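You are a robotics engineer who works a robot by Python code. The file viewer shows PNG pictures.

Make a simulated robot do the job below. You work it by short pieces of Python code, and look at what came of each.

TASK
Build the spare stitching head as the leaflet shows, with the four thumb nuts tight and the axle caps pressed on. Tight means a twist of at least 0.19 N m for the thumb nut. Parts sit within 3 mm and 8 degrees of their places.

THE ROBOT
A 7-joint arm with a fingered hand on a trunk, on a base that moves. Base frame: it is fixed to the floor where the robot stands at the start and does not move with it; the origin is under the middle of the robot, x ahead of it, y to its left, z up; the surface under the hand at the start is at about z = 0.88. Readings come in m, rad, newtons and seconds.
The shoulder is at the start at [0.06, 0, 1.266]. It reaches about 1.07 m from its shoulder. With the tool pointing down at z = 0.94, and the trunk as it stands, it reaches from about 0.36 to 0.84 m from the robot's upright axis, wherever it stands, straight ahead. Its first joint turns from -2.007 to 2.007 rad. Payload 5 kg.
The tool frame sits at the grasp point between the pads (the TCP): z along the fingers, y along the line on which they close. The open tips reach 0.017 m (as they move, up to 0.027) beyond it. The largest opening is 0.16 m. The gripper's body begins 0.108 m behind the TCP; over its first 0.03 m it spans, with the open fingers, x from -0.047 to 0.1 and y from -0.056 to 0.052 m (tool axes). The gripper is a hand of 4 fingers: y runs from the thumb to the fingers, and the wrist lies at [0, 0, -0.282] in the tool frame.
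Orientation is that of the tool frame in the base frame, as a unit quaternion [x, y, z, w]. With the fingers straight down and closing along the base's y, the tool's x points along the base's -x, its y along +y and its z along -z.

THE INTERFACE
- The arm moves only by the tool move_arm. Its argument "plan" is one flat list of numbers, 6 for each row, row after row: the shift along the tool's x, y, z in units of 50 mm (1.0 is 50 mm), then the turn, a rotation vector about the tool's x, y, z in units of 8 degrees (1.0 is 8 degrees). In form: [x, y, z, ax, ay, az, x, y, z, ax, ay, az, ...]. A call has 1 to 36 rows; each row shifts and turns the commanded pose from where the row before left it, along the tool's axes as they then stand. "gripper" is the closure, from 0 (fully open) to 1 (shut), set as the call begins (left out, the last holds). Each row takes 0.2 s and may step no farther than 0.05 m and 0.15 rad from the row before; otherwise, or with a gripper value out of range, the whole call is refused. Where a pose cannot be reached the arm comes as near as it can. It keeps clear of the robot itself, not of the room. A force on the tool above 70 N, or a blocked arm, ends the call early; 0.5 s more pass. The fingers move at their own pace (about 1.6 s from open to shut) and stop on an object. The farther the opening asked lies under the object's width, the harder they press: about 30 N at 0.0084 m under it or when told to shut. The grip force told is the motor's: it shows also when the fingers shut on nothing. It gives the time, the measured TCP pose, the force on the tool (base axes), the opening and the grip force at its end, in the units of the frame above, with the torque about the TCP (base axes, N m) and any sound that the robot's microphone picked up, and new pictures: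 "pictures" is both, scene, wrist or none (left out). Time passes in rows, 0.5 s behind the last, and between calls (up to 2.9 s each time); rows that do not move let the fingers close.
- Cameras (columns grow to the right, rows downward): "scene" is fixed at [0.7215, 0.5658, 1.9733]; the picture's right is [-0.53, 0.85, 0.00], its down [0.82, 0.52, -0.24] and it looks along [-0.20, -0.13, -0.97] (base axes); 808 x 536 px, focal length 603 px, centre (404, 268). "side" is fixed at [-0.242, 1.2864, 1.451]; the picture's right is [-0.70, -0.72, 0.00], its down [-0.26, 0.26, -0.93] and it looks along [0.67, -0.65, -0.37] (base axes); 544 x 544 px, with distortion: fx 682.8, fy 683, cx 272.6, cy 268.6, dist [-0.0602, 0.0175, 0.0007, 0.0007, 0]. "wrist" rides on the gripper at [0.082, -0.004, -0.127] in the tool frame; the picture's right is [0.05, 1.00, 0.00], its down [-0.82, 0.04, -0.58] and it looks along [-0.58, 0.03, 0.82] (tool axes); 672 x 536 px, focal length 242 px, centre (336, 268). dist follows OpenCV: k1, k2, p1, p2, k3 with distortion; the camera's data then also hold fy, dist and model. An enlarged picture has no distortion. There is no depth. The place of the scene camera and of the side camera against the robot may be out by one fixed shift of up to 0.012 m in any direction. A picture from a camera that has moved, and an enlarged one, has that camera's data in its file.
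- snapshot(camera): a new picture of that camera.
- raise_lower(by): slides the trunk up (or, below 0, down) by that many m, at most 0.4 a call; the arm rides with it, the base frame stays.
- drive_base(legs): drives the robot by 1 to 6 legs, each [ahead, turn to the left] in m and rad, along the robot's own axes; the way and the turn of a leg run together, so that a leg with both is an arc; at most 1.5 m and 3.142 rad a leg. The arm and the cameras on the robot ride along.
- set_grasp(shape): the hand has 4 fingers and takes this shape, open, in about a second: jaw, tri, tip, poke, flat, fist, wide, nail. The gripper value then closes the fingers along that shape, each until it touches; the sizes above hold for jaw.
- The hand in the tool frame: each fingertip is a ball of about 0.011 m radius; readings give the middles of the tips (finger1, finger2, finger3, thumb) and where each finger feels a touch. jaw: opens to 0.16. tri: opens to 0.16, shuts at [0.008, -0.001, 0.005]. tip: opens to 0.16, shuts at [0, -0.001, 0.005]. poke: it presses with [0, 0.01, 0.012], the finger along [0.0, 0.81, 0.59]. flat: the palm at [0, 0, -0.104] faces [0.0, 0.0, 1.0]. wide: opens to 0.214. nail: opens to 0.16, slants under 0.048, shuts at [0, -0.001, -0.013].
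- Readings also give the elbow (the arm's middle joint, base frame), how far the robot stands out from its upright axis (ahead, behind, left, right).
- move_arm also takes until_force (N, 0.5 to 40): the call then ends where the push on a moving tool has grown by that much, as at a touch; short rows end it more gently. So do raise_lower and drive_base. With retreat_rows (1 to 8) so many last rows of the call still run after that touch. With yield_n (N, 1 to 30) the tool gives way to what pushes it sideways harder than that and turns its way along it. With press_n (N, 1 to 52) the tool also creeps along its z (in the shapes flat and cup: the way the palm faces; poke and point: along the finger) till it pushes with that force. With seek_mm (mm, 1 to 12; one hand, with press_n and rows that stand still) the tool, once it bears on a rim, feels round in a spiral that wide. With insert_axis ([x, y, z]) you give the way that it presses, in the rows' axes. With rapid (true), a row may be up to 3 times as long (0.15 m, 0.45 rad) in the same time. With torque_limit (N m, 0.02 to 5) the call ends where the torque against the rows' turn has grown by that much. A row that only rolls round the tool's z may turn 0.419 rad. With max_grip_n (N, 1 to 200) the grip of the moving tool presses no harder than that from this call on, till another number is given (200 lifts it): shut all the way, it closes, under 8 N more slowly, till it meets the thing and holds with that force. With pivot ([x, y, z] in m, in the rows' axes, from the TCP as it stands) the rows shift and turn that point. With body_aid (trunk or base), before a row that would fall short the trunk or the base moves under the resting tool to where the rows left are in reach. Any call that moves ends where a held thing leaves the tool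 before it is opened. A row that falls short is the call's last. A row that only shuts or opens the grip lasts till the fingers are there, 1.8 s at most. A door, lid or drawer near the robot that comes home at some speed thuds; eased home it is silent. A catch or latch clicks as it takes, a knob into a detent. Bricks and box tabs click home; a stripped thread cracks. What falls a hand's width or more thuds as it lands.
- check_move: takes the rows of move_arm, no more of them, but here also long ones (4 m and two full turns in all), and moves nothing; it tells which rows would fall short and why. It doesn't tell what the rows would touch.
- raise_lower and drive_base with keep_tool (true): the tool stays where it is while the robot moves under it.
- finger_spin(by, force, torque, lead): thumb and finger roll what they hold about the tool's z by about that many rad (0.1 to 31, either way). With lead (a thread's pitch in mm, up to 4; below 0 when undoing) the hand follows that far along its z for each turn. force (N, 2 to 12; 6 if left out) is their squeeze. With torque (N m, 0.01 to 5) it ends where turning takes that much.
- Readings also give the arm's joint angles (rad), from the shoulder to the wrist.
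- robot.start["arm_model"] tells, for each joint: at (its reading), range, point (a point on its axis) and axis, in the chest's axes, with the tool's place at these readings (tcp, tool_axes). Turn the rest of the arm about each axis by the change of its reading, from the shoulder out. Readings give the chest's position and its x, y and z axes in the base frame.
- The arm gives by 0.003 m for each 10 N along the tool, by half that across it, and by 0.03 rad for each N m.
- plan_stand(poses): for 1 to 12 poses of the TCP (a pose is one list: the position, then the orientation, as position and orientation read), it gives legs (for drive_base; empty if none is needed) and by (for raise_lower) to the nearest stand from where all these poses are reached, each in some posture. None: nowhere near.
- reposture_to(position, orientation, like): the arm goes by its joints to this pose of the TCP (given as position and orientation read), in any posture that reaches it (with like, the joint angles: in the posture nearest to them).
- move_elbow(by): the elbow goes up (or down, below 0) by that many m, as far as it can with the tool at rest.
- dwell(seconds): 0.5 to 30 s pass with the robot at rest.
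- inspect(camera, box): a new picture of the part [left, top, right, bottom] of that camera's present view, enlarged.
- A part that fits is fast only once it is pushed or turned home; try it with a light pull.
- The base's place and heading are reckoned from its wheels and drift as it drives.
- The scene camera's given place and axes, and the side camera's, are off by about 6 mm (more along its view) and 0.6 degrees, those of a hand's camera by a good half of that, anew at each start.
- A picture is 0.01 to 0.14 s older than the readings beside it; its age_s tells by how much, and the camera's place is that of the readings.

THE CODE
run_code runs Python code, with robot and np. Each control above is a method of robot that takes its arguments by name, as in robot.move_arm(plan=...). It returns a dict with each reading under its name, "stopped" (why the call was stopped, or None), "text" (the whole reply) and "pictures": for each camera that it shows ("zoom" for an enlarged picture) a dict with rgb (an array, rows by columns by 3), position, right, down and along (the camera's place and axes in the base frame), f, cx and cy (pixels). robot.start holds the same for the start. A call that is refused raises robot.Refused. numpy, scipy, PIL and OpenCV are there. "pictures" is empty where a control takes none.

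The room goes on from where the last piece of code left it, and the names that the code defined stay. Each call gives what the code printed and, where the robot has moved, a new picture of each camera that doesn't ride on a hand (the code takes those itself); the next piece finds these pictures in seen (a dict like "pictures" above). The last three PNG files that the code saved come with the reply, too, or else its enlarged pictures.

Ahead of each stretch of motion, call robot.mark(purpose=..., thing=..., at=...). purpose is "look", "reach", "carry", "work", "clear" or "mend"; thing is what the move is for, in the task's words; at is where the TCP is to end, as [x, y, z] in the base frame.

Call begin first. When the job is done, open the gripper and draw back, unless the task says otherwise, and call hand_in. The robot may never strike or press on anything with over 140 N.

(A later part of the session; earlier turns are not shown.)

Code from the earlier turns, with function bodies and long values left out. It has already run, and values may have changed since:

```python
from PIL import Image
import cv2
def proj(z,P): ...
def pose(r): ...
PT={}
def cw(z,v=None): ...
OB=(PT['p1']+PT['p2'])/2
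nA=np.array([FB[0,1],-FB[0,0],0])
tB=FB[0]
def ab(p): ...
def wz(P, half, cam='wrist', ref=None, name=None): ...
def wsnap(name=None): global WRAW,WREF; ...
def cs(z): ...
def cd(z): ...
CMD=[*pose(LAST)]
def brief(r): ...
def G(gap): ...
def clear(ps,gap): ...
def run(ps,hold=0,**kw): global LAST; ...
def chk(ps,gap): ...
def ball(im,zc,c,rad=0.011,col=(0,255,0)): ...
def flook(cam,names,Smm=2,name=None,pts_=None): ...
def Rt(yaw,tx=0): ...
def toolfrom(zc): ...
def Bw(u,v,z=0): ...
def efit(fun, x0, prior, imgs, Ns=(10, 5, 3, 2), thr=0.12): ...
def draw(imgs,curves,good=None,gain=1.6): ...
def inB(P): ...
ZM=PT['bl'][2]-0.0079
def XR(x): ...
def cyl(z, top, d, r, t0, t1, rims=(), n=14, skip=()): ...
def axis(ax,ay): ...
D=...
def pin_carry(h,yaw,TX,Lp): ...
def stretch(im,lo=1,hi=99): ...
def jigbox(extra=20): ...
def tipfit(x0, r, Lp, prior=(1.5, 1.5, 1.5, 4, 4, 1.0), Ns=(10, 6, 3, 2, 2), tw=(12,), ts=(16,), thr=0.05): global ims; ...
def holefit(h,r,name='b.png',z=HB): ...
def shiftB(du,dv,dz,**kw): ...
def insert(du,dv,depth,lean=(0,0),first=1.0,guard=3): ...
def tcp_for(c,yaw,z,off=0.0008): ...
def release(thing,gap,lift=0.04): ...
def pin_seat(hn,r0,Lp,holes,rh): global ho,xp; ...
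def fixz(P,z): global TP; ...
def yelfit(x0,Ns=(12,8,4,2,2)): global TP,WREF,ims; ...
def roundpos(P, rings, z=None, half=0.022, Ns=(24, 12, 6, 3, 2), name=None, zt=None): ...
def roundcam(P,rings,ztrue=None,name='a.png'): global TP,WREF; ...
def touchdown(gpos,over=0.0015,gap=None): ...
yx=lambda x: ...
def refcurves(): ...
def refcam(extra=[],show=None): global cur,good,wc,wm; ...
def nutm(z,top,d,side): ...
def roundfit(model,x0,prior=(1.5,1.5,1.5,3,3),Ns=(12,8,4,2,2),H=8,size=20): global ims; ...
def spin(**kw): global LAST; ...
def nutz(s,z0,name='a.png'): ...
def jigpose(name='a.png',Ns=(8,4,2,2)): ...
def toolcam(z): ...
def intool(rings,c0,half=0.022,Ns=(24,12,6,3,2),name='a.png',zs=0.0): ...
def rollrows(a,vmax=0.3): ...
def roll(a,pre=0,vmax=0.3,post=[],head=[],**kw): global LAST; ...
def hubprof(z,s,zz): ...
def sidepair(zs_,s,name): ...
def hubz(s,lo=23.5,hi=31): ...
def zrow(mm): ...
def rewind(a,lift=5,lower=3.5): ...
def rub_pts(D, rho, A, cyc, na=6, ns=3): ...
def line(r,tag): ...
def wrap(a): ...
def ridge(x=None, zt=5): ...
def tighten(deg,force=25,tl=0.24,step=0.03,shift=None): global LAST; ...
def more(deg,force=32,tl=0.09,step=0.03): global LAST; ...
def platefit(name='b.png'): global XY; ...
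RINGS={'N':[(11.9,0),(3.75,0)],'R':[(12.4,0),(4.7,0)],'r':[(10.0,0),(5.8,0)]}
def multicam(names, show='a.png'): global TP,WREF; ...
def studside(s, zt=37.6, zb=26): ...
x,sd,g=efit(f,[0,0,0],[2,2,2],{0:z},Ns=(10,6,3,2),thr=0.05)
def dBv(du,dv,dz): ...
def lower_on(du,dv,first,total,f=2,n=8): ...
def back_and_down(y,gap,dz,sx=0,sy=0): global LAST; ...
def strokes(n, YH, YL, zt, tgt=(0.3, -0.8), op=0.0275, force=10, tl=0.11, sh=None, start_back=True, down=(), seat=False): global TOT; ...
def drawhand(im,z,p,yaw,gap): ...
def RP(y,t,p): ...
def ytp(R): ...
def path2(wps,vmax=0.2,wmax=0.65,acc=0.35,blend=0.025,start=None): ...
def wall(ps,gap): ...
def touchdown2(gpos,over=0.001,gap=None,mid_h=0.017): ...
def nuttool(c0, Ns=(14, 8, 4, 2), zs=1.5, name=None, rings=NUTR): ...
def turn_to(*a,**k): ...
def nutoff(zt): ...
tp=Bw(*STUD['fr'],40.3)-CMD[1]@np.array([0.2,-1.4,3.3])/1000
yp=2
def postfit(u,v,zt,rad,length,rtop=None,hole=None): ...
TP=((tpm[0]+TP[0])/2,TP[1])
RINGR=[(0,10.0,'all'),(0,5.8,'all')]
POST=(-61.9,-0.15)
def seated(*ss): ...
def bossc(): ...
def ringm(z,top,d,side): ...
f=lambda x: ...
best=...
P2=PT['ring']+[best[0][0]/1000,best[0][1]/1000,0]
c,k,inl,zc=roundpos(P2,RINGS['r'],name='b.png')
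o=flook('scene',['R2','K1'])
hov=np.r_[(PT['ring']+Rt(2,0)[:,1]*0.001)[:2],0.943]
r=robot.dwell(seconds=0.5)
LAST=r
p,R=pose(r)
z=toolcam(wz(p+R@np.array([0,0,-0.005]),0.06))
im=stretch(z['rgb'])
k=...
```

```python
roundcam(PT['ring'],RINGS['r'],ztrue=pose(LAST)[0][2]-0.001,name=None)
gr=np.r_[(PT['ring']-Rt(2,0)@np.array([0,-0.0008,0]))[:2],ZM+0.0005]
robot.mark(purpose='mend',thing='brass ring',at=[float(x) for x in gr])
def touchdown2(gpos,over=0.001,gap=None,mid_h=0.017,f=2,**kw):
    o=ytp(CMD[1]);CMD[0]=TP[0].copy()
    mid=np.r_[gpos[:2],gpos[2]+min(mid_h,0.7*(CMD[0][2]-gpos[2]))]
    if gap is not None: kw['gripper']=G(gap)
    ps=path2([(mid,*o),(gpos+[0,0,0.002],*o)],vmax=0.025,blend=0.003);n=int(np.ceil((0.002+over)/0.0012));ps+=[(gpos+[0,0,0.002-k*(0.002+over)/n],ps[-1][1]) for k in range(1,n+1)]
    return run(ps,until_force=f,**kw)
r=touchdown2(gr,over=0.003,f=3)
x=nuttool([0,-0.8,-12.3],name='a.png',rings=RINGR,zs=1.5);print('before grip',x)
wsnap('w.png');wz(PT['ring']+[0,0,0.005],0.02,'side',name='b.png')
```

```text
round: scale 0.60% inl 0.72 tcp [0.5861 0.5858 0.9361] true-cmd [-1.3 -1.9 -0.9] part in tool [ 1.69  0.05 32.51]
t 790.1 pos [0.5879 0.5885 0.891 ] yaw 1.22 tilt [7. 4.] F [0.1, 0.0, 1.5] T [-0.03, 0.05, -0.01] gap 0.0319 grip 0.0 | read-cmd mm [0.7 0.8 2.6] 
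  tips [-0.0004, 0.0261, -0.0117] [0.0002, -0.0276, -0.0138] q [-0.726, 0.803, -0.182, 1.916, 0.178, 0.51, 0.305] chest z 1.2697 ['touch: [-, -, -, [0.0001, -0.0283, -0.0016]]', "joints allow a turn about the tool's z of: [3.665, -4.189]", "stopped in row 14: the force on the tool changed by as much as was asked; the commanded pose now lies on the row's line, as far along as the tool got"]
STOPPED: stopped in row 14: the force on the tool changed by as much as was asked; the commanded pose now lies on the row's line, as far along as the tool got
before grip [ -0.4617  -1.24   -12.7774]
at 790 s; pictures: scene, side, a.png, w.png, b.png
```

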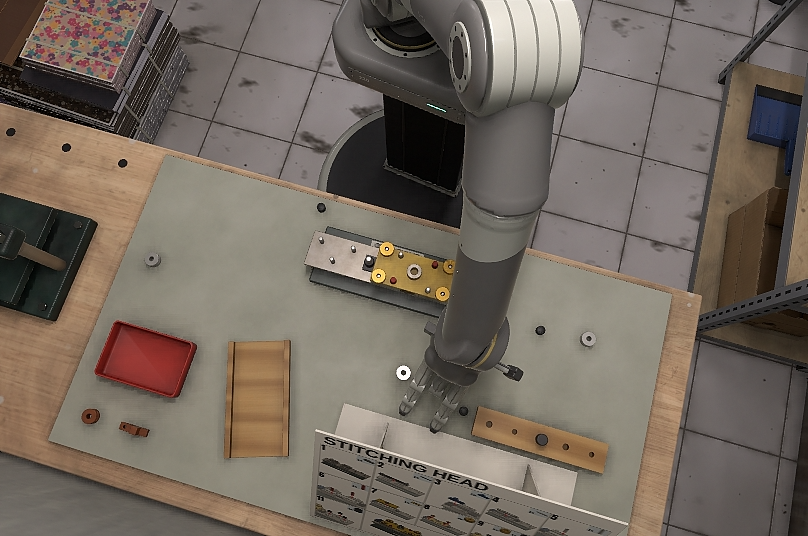

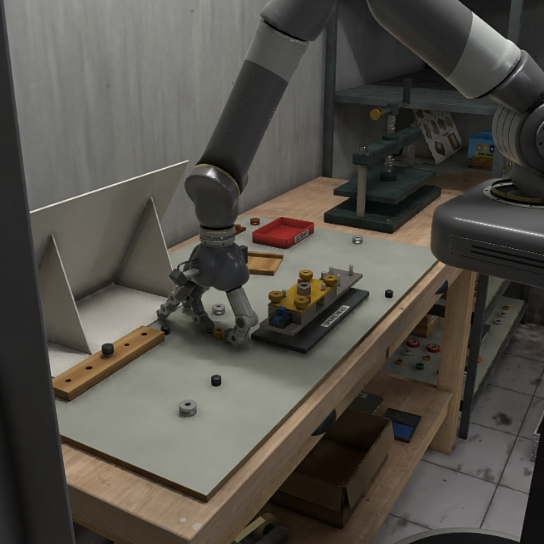

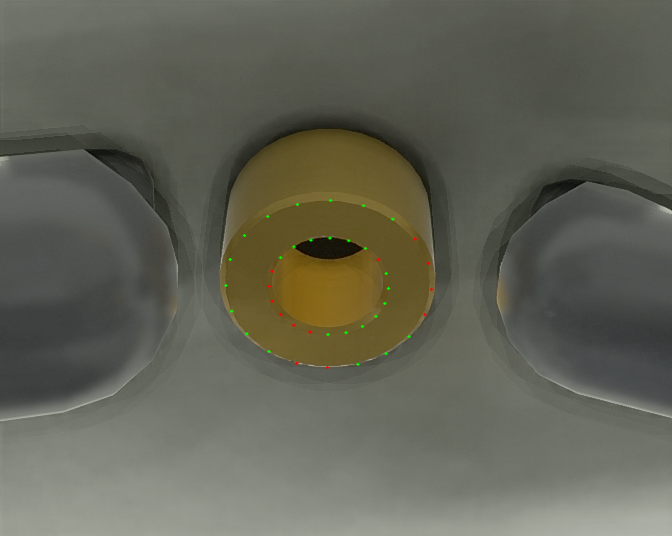

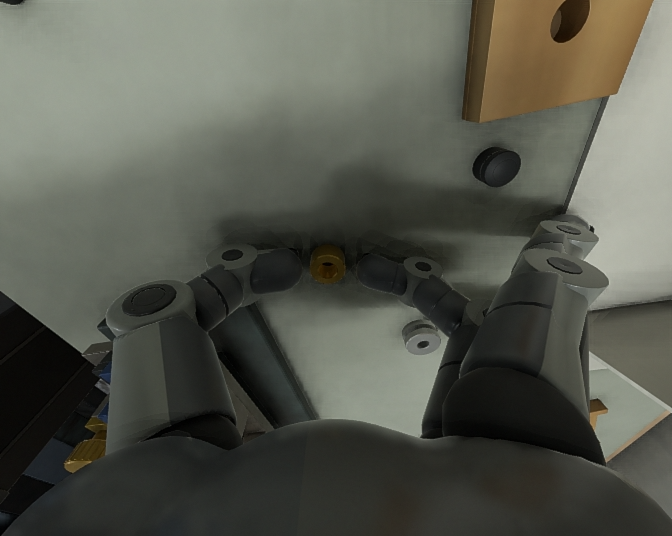

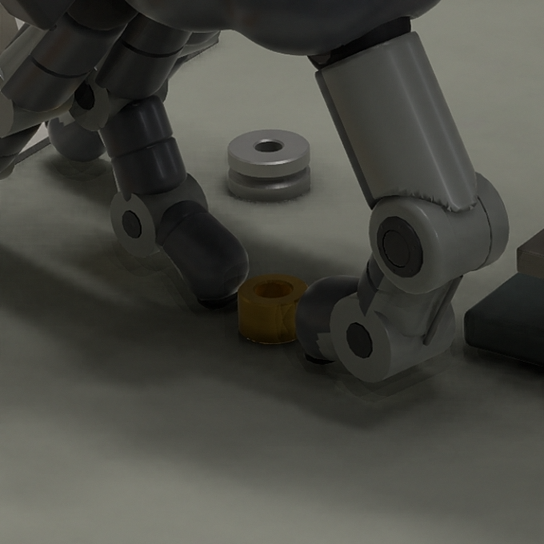

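```python
r=run([],hold=1,gripper=G(0.011),max_grip_n=8);print(r['fingertips'])
xt=nuttool([0.2,-1.0,-13.6],name='a.png',rings=RINGR,zs=0.7);print(xt)
```

```text
t 791.4 pos [0.5894 0.5885 0.892 ] yaw 1.30 tilt [27.  7.] F [3.1, -0.3, 5.2] T [-0.02, -0.64, 0.02] gap 0.0168 grip 8.2 | read-cmd mm [1.5 0.  1. ] 
  tips [-0.0001, 0.0178, -0.0134] [0.0002, -0.0208, -0.0152] q [-0.737, 0.796, -0.19, 1.925, 0.18, 0.489, 0.319] chest z 1.2697 ['mean force: [0.97, 0.07, 2.17]', 'touch: [[0.0307, 0.1125, 0.0038], [-0.0001, 0.009, -0.0129], [-0.0305, 0.1107, 0.0035], [-0.0017, -0.0096, -0.014]]', "joints allow a turn about the tool's z of: [3.665, -4.189]"]
[[0.0297, 0.1119, -0.0047], [-0.0001, 0.0178, -0.0134], [-0.0298, 0.1131, -0.0041], [0.0002, -0.0208, -0.0152]]
[  0.0109  -0.5234 -12.9271]
at 791 s; pictures: scene, side, a.png
```

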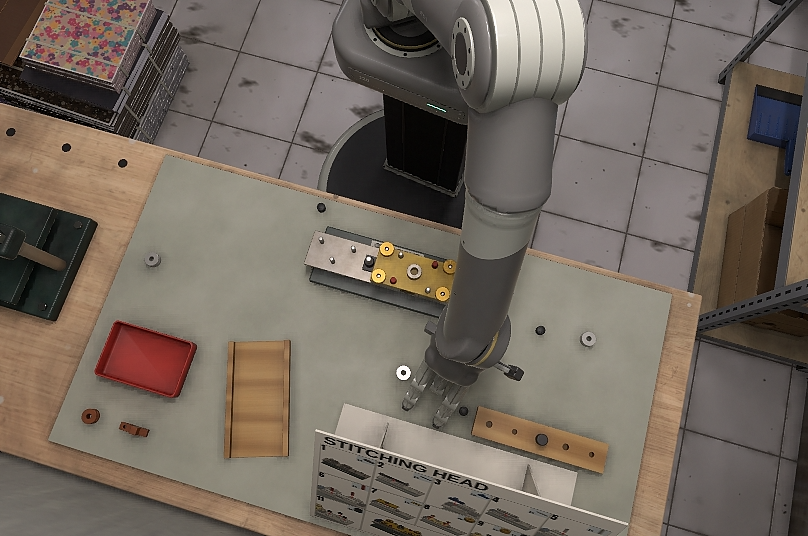

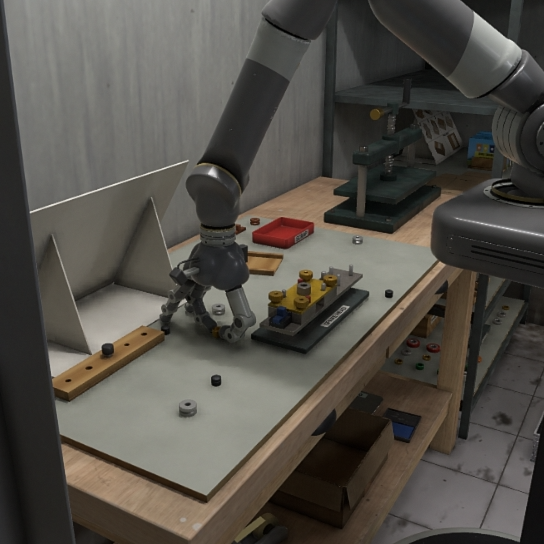

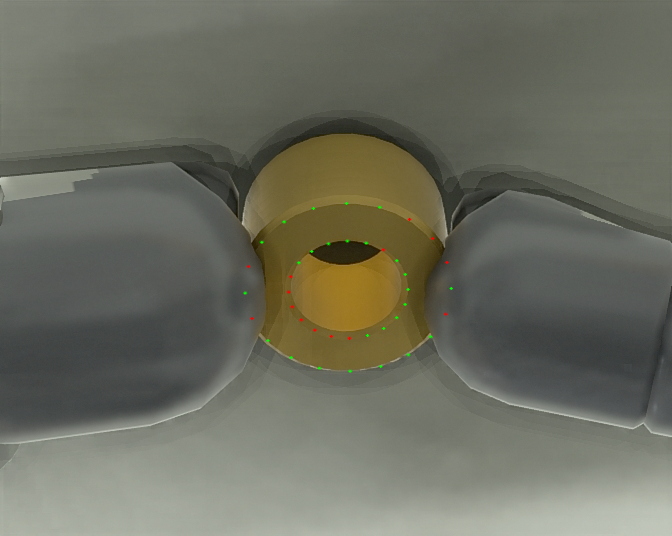

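```python
yw=13.7
xt=np.array([0.2,-0.8,-13.3])
hov=Bw(*POST,57.0)-Rt(yw,0)@xt/1000
CMD[0]=np.r_[gr[:2],ZM-0.0005];CMD[1]=Rt(2,0);p0=CMD[0].copy()
head=[(p0+[0,0,h/1000],CMD[1].copy()) for h in(2.5,8,17)]
ps=head+path2([(p0+[0,0,0.07],2),(np.r_[p0[:2]*0.6+hov[:2]*0.4,OB[2]+0.072],yw),(np.r_[hov[:2],OB[2]+0.072],yw),(hov,yw)],vmax=0.17,wmax=0.7,blend=0.02,start=head[-1],acc=0.45)
chk(ps+[(hov-[0,0,0.025],ps[-1][1])],0.02)
for q,Rq in ps: print(inB(q).round(0),end=' ')
robot.mark(purpose='carry',thing='brass ring',at=[float(x) for x in hov-[0,0,0.023]])
r=run(ps)
if not r['stopped']:
    refcam(extra=seated('nl','fl','nr','fr'),show='c.png')
    xt2=nuttool(xt,Ns=(8,4,2),zs=0.7,rings=RINGR,name='b.png');print('in tool',xt2)
    x0=np.r_[inB(TP[0]+TP[1]@xt2/1000),0,0];print(x0)
    xn=roundfit(ringm,x0,prior=(1,1,1,2.5,2.5),Ns=(8,5,3,2,2))
```

```text
rows 15 leaflet clearance 0.036 every row is in reach
[ 129. -110.  -40.] [ 129. -110.  -34.] [ 129. -110.  -25.] [ 129. -110.  -16.] [ 129. -110.   10.] [ 113. -101.   36.] [ 90. -88.  50.] [ 67. -75.  64.] [ 39. -59.  71.] [ 10. -42.  72.] [-19. -25.  72.] [-49.  -9.  70.] [-62.  -1.  53.] [-62.  -1.  44.] t 794.7 pos [0.5276 0.3747 0.9745] yaw 12.75 tilt [2. 6.] F [0.8, -0.5, 0.2] T [0.03, -0.05, 0.01] gap 0.0160 grip 8.1 | read-cmd mm [-4.1  0.1 -1.8] 
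  tips [-0.0001, 0.0178, -0.0134] [-0.0004, -0.0196, -0.0143] q [-0.377, 0.379, -0.182, 2.44, 0.117, 0.382, -0.175] chest z 1.2697 ['touch: [-, [0.0002, 0.0093, -0.0128], -, [-0.0005, -0.0096, -0.0135]]', "joints allow a turn about the tool's z of: [4.712, -3.84]"]
cam [ 2.05 -2.16  0.99  3.71  0.16 -1.15] sd [0.22 0.11 0.1  0.74 1.34 0.84] inl 382/1154
true tcp B [-61.49   2.48  39.39] yaw 12.79 tx -0.34 pitch 0.04 true-read [ 0.6 -0.4 -2.6] true-cmd [-3.5 -0.3 -4.3]
in tool [  0.0636  -0.4327 -12.7793]
[-61.4159   2.9872  52.1712   0.       0.    ]
ROUND top [-60.3    3.23  53.97   2.64  -0.23] [0.17 0.07 0.25 0.49 0.88] inl 0.61
at 795 s; pictures: scene, side, c.png, b.png, a.png
```

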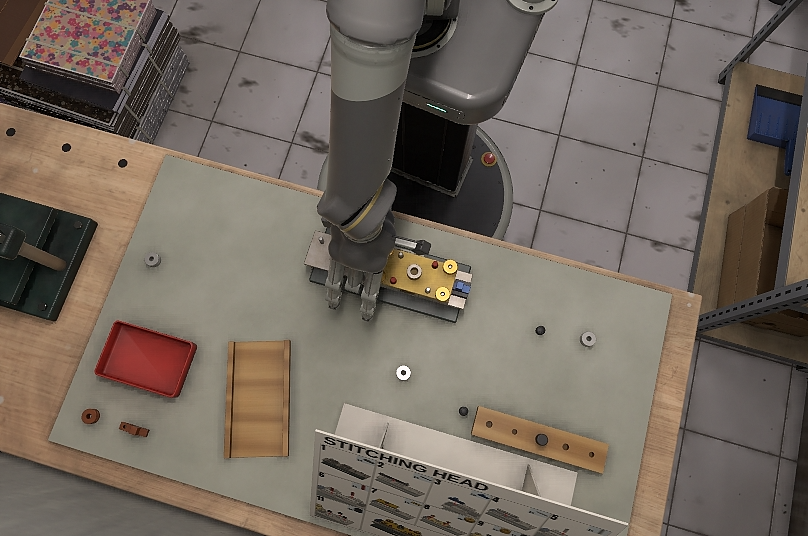

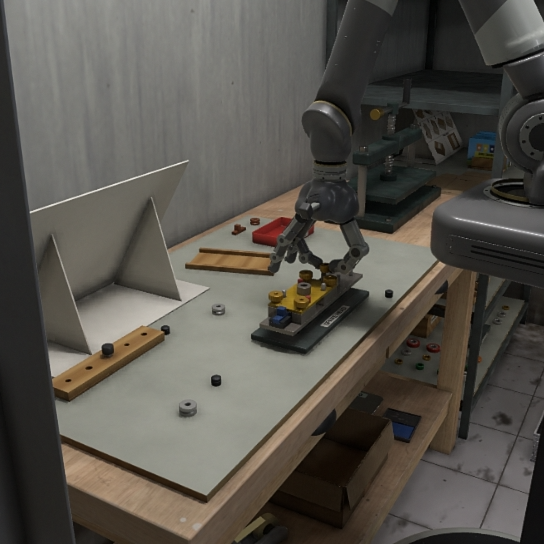

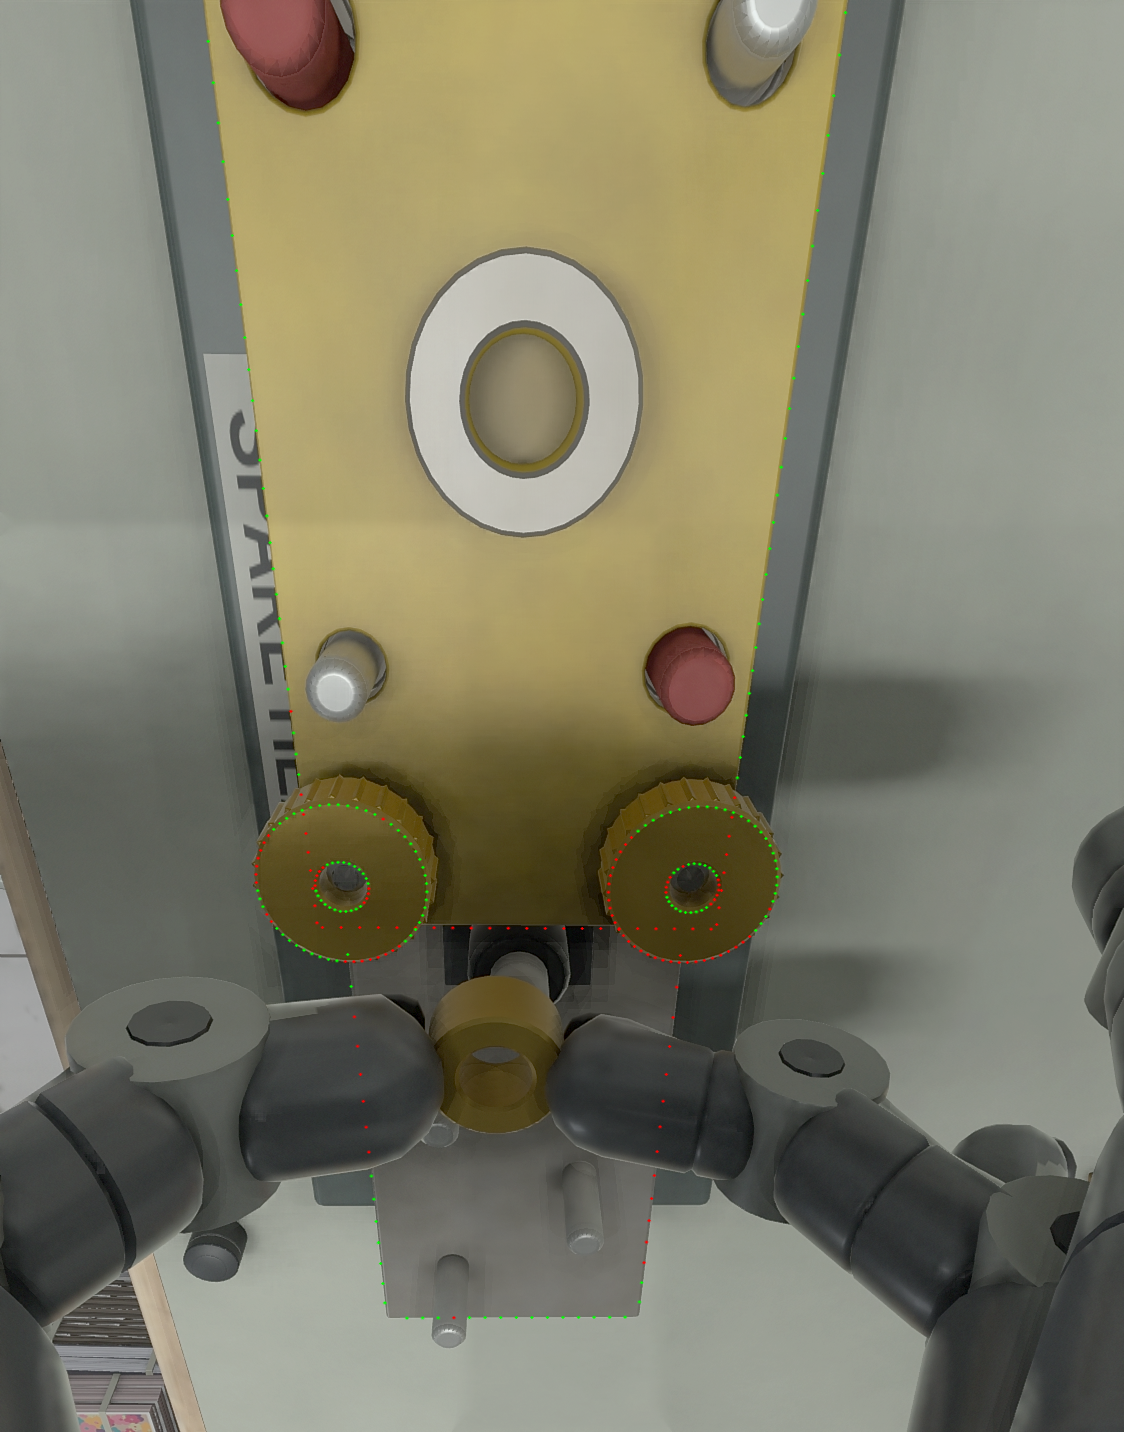

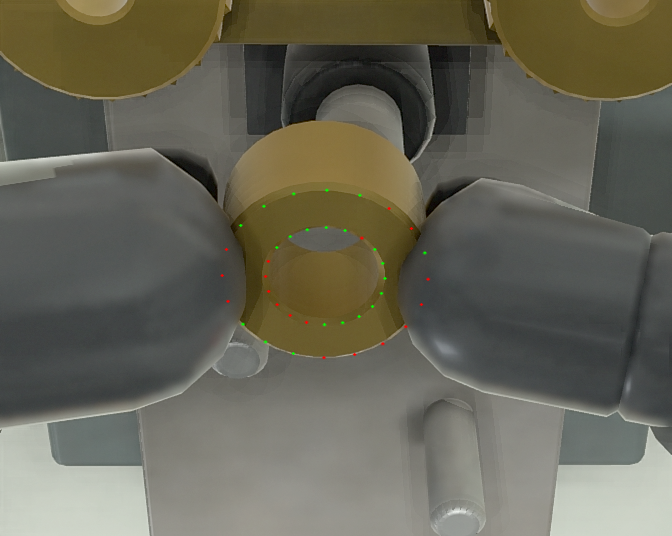

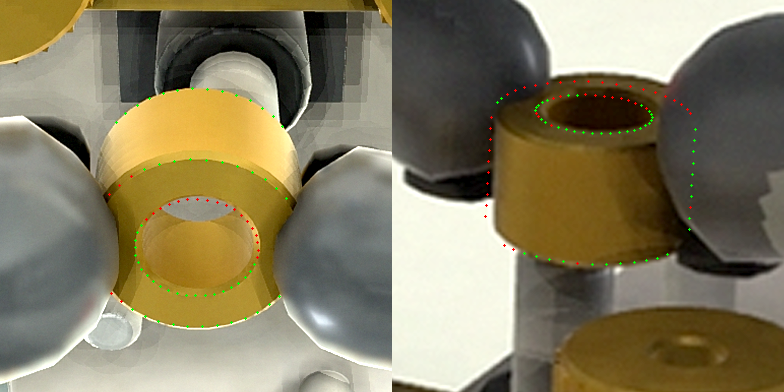

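```python
def lower2(du,dv,first,total,yaw=None,f=2.5,step=2.5):
    p0=CMD[0].copy();y,t,p=ytp(CMD[1]);y2=y if yaw is None else y+wrap(yaw-y)
    ps=[(p0+dBv(du*s,dv*s,-first*s*s),RP(y+(y2-y)*s,t,p)) for s in(0.45,0.85,1.0)];n=int(np.ceil((total-first)/step))
    ps+=[(p0+dBv(du,dv,-first-(total-first)*k/n),ps[-1][1]) for k in range(1,n+1)]
    z0=pose(LAST)[0][2];r=run(ps,until_force=f);print('went down %.1f'%((z0-pose(r)[0][2])*1000));return r
robot.mark(purpose='carry',thing='brass ring',at=[float(x) for x in CMD[0]+dBv(-0.4,-3.2,-20)])
r=lower2(-0.4,-3.2,0.8,22,yaw=18)
xt3=nuttool(xt2,Ns=(8,4,2),zs=0.7,rings=RINGR,name='b.png');print('in tool',xt3)
wz(Bw(*POST,30),0.02,'side',name='a.png');refcam(extra=seated('nr','fr'));print('ring top',inB(TP[0]+TP[1]@xt3/1000))
```

```text
t 797.8 pos [0.5312 0.3745 0.9554] yaw 17.09 tilt [4. 5.] F [0.4, -1.6, 1.2] T [0.04, -0.01, -0.03] gap 0.0163 grip 8.0 | read-cmd mm [-3.7 -0.6  1.1] 
  tips [-0.0003, 0.0163, -0.0126] [-0.0004, -0.0196, -0.0143] q [-0.328, 0.438, -0.131, 2.424, 0.129, 0.326, -0.237] chest z 1.2696 ['touch: [-, [-0.0001, 0.0091, -0.0128], -, [0.0002, -0.01, -0.014]]', "joints allow a turn about the tool's z of: [4.538, -3.84]", "stopped in row 12: the force on the tool changed by as much as was asked; the commanded pose now lies on the row's line, as far along as the tool got"]
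STOPPED: stopped in row 12: the force on the tool changed by as much as was asked; the commanded pose now lies on the row's line, as far along as the tool got
went down 19.1
in tool [ -0.8848  -0.4936 -12.1896]
cam [ 1.03 -1.58  0.83  3.96  0.5  -1.92] sd [0.17 0.09 0.09 0.62 1.14 0.69] inl 373/794
true tcp B [-61.65  -1.37  20.59] yaw 17.04 tx -0.38 pitch 0.08 true-read [ 0.8  0.7 -2.3] true-cmd [ 0.8  0.7 -2.3]
ring top [-62.5745  -0.8304  32.7751]
at 798 s; pictures: scene, side, b.png, a.png
```

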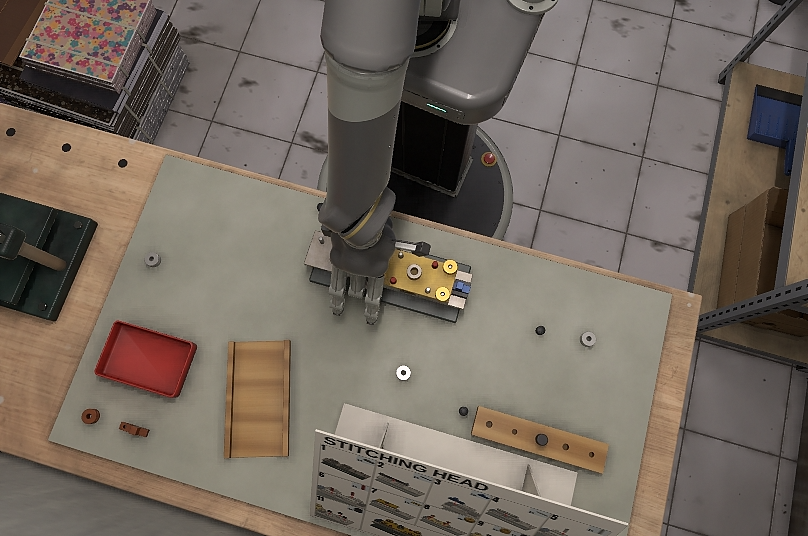

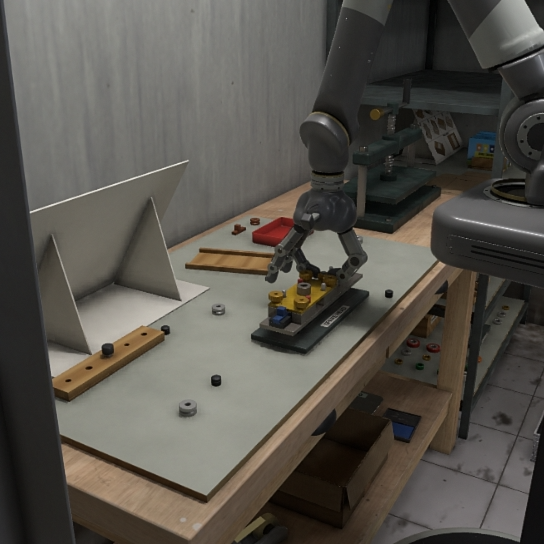

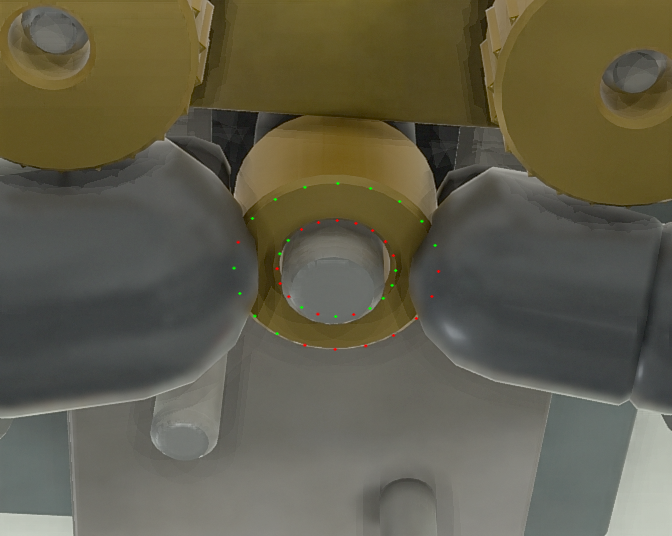

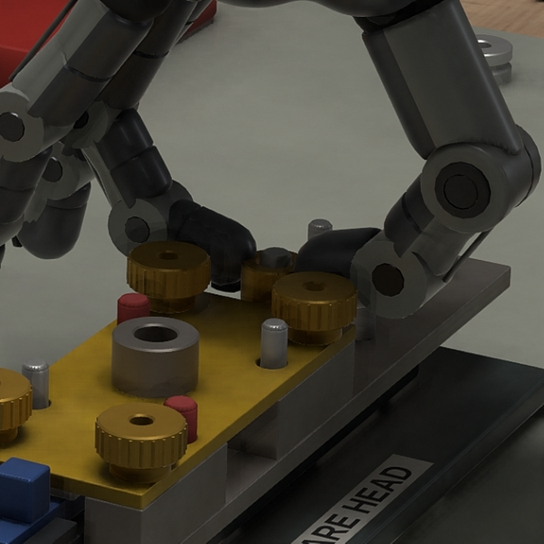

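```python
def handsph(gap):
    h=gap/2+0.011;S=[]
    for chain in([(-h,-.014,.012),(-h-.027,-.017,.014),(-h-.050,-.055,.016),(-.055,-.10,.017)],[(h,-.012,.011),(h+.025,-.022,.012),(h+.038,-.055,.014),(.05,-.10,.016)]):
        for a_,b_ in zip(chain,chain[1:]):
            for t in(0,.5,1): S.append((0,*(np.array(a_)*(1-t)+np.array(b_)*t)))
    for x in(-.03,.03):
        for t in np.linspace(0,1,6): S.append((x,0.1245-0.08*t,-0.0155-0.09*t,0.011+0.006*min(1,t*4)))
    S+=[(0,0,-0.135,0.057),(0,0,-0.19,0.04),(0,0,-0.23,0.045),(0,0,-0.28,0.06),(0.085,0,-0.13,0.022),(-0.062,0,-0.14,0.015)]
    return np.array(S)
P=PT['plg'];ims={0:cs(wz(P,0.01,'scene')),1:cd(wz(P,0.01,'side'))}
def f(x):
    top=P+x[:3]/1000;d=axis(0,0)
    return [(0,c) for c in cyl(ims[0],top,d,0,0,0,[(1.5,x[3],'far'),(x[4],x[3],'near')])]+[(1,c) for c in cyl(ims[1],top,d,x[3],2,x[4]-1,[(0.3,x[3]-1.2,'farm'),(x[4],x[3]-0.2,'nearm')],8)+cyl(ims[1],top,d,x[5],x[4]+3.5,x[4]+6,[],4)]
x,sd,g=efit(f,[0,0,0,10.35,12,6],[1,1,1,.3,1.5,.5],ims,Ns=(8,5,3,2),thr=0.04);print(x.round(2),g.mean())
D=draw(ims,f(x),g);o=[]
for k in(0,1):
    c=proj(ims[k],P).astype(int);o.append(cv2.resize(D[k][c[1]-60:c[1]+100,c[0]-80:c[0]+80],(480,480),interpolation=cv2.INTER_CUBIC))
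Image.fromarray(np.hstack(o)).save('a.png');XP=x
CMD[0]=TP[0]+[0,0,0.001];CMD[1]=Rt(18,0);tp=CMD[0].copy()
yp=149
gp=np.r_[(P+XP[:3]/1000-Rt(yp,0)@np.array([0,-0.0008,0]))[:2],P[2]+XP[2]/1000-0.0155]
hov=gp+[0,0,0.03]
ps=path2([(tp+[0,0,0.055],18),(np.r_[hov[:2]-0.05*nA[:2]-0.03*tB[:2],1.0],yp-12),(hov+[0,0,0.025],yp),(hov,yp)],vmax=0.2,wmax=0.7,blend=0.02)
chk(ps+[(gp,ps[-1][1])],0.033)
for q,Rq in ps: print(np.round(ab(q),3),np.round(ytp(Rq))[0],round(clear([(q,Rq)],0.033),3))
```

```text
Traceback (most recent call last):
  File "code163", line 14, in <module>
    x,sd,g=efit(f,[0,0,0,10.35,12,6],[1,1,1,.3,1.5,.5],ims,Ns=(8,5,3,2),thr=0.04);print(x.round(2),g.mean())
           ~~~~^^^^^^^^^^^^^^^^^^^^^^^^^^^^^^^^^^^^^^^^^^^^^^^^^^^^^^^^^^^^^^^^^^
  File "code35", line 37, in efit
    s=least_squares(res,x,x_scale=np.array(prior,float),loss=rho);x=s.x
  File "code35", line 33, in res
    def res(x): return np.r_[((np.vstack([uv for k,uv in fun(x)])-Tg)*Nr).sum(1)*Wt*0.6,(x-x0)/prior]
                               ~~~~~~~~~~~~~~~~~~~~~~~~~~~~~~~~~~^~~
ValueError: operands could not be broadcast together with shapes (76,2) (92,2)
at 798 s; pictures: 1628_zoom.png, 1629_zoom.png
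```

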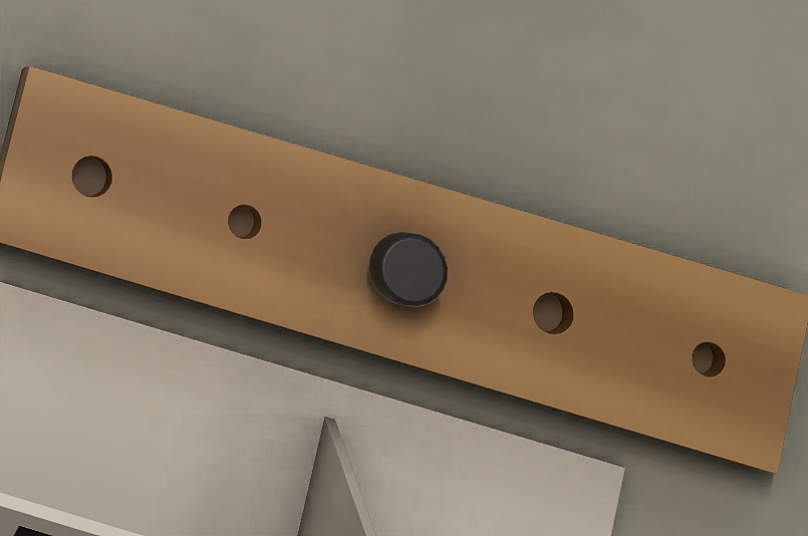

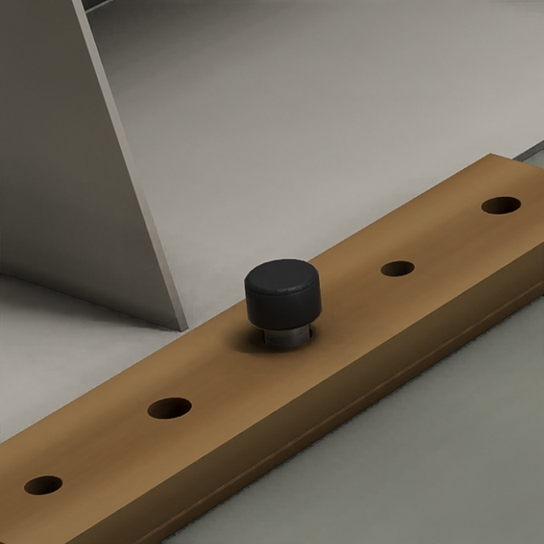

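```python
def f(x):
    top=P+x[:3]/1000;d=axis(0,0)
    return [(0,c) for c in cyl(ims[0],top,d,0,0,0,[(1.5,x[3],'far'),(x[4],x[3],'near')])]+[(1,c) for c in cyl(ims[1],top,d,x[3],2,10,[(0.3,x[3]-1.2,'farm'),(x[4],x[3]-0.2,'nearm')],8)+cyl(ims[1],top,d,x[5],15.5,18.5,[],4)]
x,sd,g=efit(f,[0,0,0,10.35,12,6],[1,1,1,.3,1.5,.5],ims,Ns=(8,5,3,2),thr=0.04);print(x.round(2),g.mean())
D=draw(ims,f(x),g);o=[]
for k in(0,1):
    c=proj(ims[k],P).astype(int);o.append(cv2.resize(D[k][c[1]-60:c[1]+100,c[0]-80:c[0]+80],(480,480),interpolation=cv2.INTER_CUBIC))
Image.fromarray(np.hstack(o)).save('a.png');XP=x
CMD[0]=TP[0]+[0,0,0.001];CMD[1]=Rt(18,0);tp=CMD[0].copy()
yp=149
gp=np.r_[(P+XP[:3]/1000-Rt(yp,0)@np.array([0,-0.0008,0]))[:2],P[2]+XP[2]/1000-0.0155]
hov=gp+[0,0,0.03]
ps=path2([(tp+[0,0,0.055],18),(np.r_[hov[:2]-0.05*nA[:2]-0.03*tB[:2],1.0],yp-12),(hov+[0,0,0.025],yp),(hov,yp)],vmax=0.2,wmax=0.7,blend=0.02)
chk(ps+[(gp,ps[-1][1])],0.033)
for q,Rq in ps: print(np.round(ab(q),3),np.round(ytp(Rq))[0],round(clear([(q,Rq)],0.033),3))
```

```text
[-0.19  0.23  1.27  9.78 12.34  5.99] 0.9347826086956522
rows 26 leaflet clearance 0.023 every row is in reach
[0.612 0.223 0.961] 18.0 0.158
[0.612 0.223 0.98 ] 18.0 0.164
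[0.615 0.23  1.006] 21.0 0.166
[0.624 0.248 1.008] 27.0 0.156
[0.632 0.267 1.008] 34.0 0.143
[0.641 0.286 1.007] 40.0 0.129
[0.65  0.304 1.007] 47.0 0.124
[0.659 0.323 1.006] 53.0 0.128
[0.667 0.342 1.006] 60.0 0.14
[0.676 0.36  1.005] 67.0 0.149
[0.685 0.379 1.005] 73.0 0.144
[0.694 0.398 1.004] 80.0 0.132
[0.702 0.416 1.004] 86.0 0.121
[0.711 0.435 1.003] 93.0 0.11
[0.72  0.454 1.003] 99.0 0.101
[0.729 0.472 1.002] 106.0 0.092
[0.737 0.491 1.002] 113.0 0.084
[0.746 0.51  1.001] 119.0 0.076
[0.755 0.528 1.001] 126.0 0.07
[0.764 0.547 1.   ] 132.0 0.064
[0.777 0.564 0.995] 139.0 0.056
[0.798 0.577 0.981] 144.0 0.044
[0.816 0.588 0.966] 148.0 0.037
[0.82  0.59  0.948] 149.0 0.031
[0.82  0.59  0.942] 149.0 0.03
at 798 s; pictures: scene, side, a.png
```

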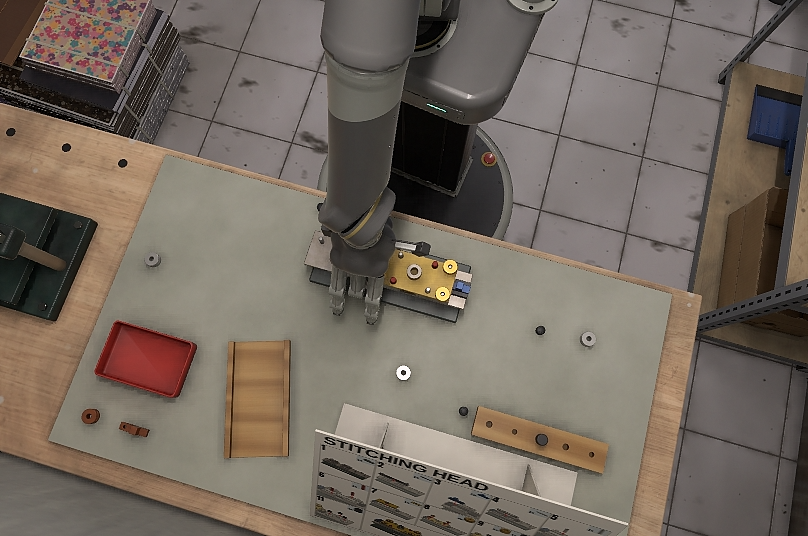

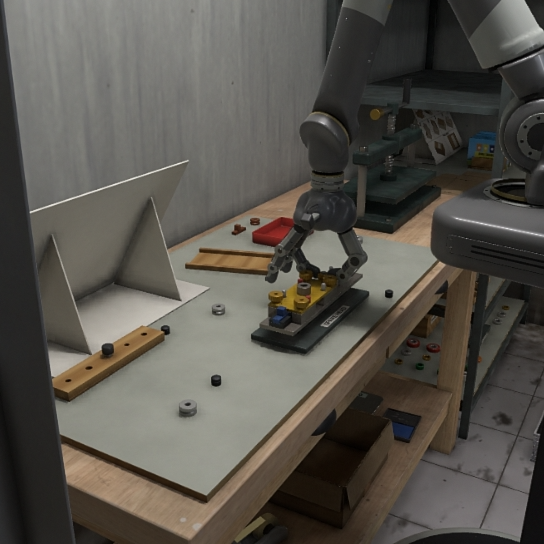

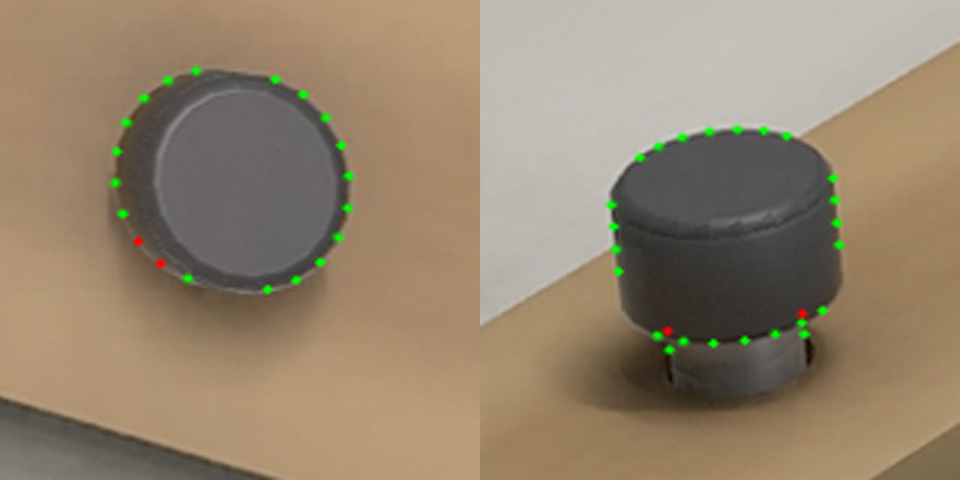

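```python
PT['plg']=P+XP[:3]/1000;gp[2]=PT['plg'][2]-0.016
robot.mark(purpose='reach',thing='plunger',at=[float(x) for x in gp])
r=run([(CMD[0].copy(),CMD[1].copy())]+ps,gripper=G(0.031),max_grip_n=10)
wsnap('w.png')
PLGR=[(0,8.4,'all')]
def plgm(z,top,d,side):
    if side: return cyl(z,top,d,9.8,2,11,[(0.3,8.6,'farm'),(12.3,9.6,'nearm')],8)+cyl(z,top,d,6,16,26,[],8)
    return cyl(z,top,d,9.8,2,11.5,[(1.0,9.3,'far'),(12.2,9.7,'nearm')],6)
def modelcam(P,model,ztrue=None,name='a.png',half=0.024):
    global TP
    wsnap();zc=cw(wz(P-[0,0,0.005],half));f=lambda x:[(0,c) for c in model(zc,P+[x[0]/1000,x[1]/1000,0],axis(0,0),0)]
    res=[efit(f,[dx,dy],[3,3],{0:zc},Ns=(20,10,5,3,2),thr=0.05) for dx,dy in[(0,0),(2,0),(-2,0),(0,2),(0,-2)]];x,sd,g=max(res,key=lambda t:t[2].mean())
    if name: Image.fromarray(draw({0:zc},f(x),g)[0]).save(name)
    c=P+[x[0]/1000,x[1]/1000,0];tp=toolfrom(zc);p=tp[0]+(P-c)
    if ztrue is None: ztrue=pose(LAST)[0][2]-0.0008
    d=c-zc['position'];d=d/d[2];p=p+d*(ztrue-p[2]);TP=(p,tp[1])
    print('inl %.2f'%g.mean(),'tcp',p,'true-read',((p-pose(LAST)[0])*1000).round(1),'true-cmd',((p-CMD[0])*1000).round(1),'part in tool',(TP[1].T@(P-p)*1000).round(2))
modelcam(PT['plg'],plgm)
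wz(PT['plg']+[0,0,0.02],0.05,'side',name='b.png')
print(postfit(*POST,37,4.9,3.0,3.8)[0])
```

```text
t 804.4 pos [0.6419 0.7828 0.945 ] yaw -211.59 tilt [6. 1.] F [-1.0, 0.6, 0.1] T [-0.02, -0.01, 0.01] gap 0.0309 grip 0.1 | read-cmd mm [ 5.2 -1.3  3.3] 
  tips [0.0002, 0.0262, -0.0119] [0.0004, -0.0289, -0.0141] q [-0.548, 1.042, 0.333, 1.225, -0.654, 1.084, -1.803] chest z 1.2697 ["joints allow a turn about the tool's z of: [5.934, -1.396]"]
inl 0.61 tcp [0.6427 0.7825 0.9442] true-read [ 0.8 -0.3 -0.8] true-cmd [ 6.  -1.6  2.5] part in tool [ 1.88  5.13 16.98]
post [-61.41  -0.16  36.81   5.27] [0.22 0.18 0.42 0.15] inl 0.52
[-61.4118  -0.1604  36.812    5.2665]
at 804 s; pictures: scene, side, w.png, a.png, b.png
```

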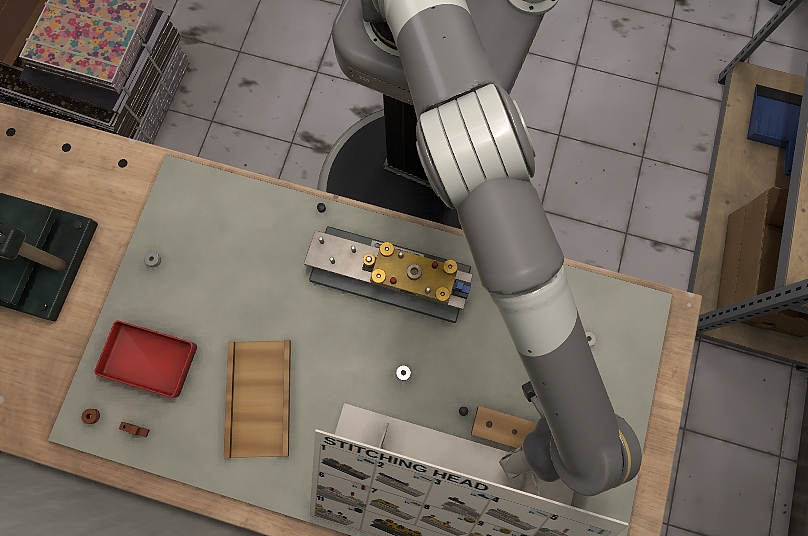

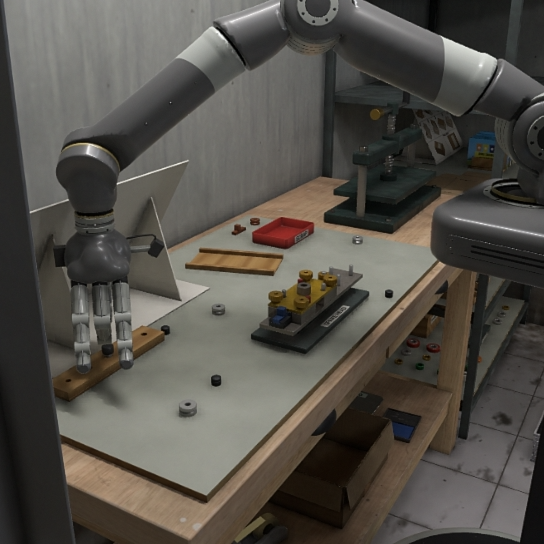

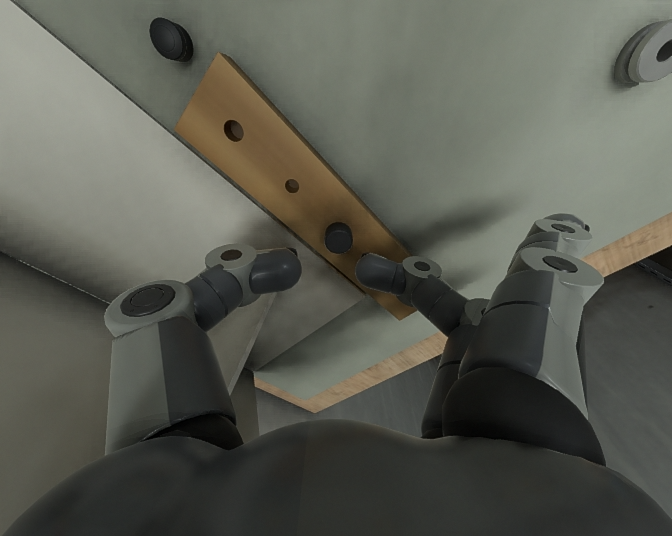

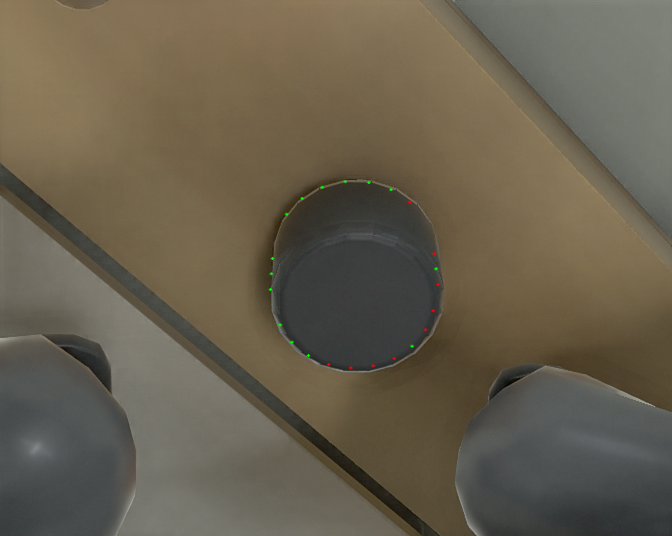

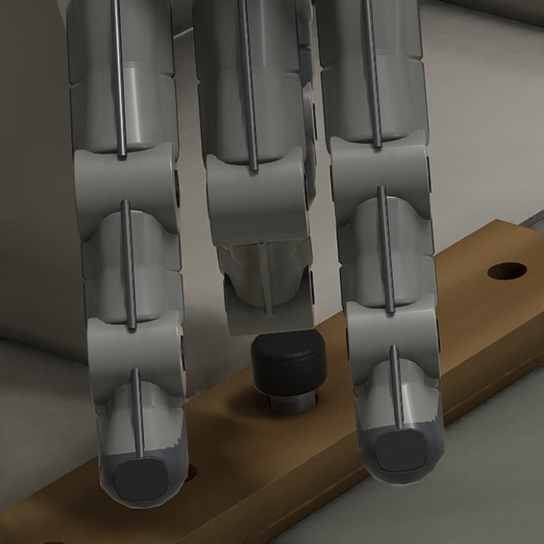

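```python
def modeltool(model,c0,zs=1.0,name=None,Ns=(14,8,4,2),tilt=False):
    wsnap();p,R=pose(LAST);z=toolcam(wz(p+R@((np.array(c0)+[0,0,5])/1000),0.024));d0=R.T@np.array([0,0,-1.])
    def f(x):
        d=d0+np.array([x[3],x[4],0])*np.pi/180;d/=np.linalg.norm(d)
        return [(0,c) for c in model(z,(np.array(c0)+x[:3])/1000,d,0)]
    tl=3 if tilt else 0.01
    res=[efit(f,[dx,dy,0,0,0],[3,3,zs,tl,tl],{0:z},Ns=Ns,thr=0.05) for dx,dy in[(0,0),(1.5,0),(-1.5,0),(0,1.5),(0,-1.5)]]
    x,sd,g=max(res,key=lambda t:t[2].mean())
    if name: Image.fromarray(draw({0:z},f(x),g)[0]).save(name)
    print('in tool',(np.array(c0)+x[:3]).round(2),'tilt',x[3:].round(1),'inl %.2f'%g.mean());return np.array(c0)+x[:3]
def plgm(z,top,d,side):
    if side: return cyl(z,top,d,9.9,2,11,[(0.3,8.6,'farm'),(12.3,9.6,'nearm')],8)+cyl(z,top,d,6,16,26,[],8)
    return cyl(z,top,d,10.0,2,11.5,[(0.9,9.6,'farm'),(12.2,9.9,'nearm')],6)
o=ytp(CMD[1]);CMD[0]=TP[0].copy()
r=run(path2([(gp+[0,0,0.022],*o),(gp,*o)],vmax=0.025,blend=0.003),until_force=2)
x=modeltool(plgm,[0,-0.8,-16],name='a.png')
```

```text
t 806.5 pos [0.635  0.7842 0.9118] yaw -211.59 tilt [6. 1.] F [0.0, 0.9, -0.2] T [0.02, 0.02, 0.01] gap 0.0309 grip 0.0 | read-cmd mm [-1.7  0.1  0.6] 
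  tips [0.0002, 0.0262, -0.0119] [0.0004, -0.0289, -0.0141] q [-0.559, 1.089, 0.326, 1.227, -0.654, 1.026, -1.766] chest z 1.2697 ["joints allow a turn about the tool's z of: [5.76, -1.396]"]
in tool [ -1.66  -0.18 -14.2 ] tilt [ 0. -0.] inl 0.85
at 806 s; pictures: scene, side, a.png
```

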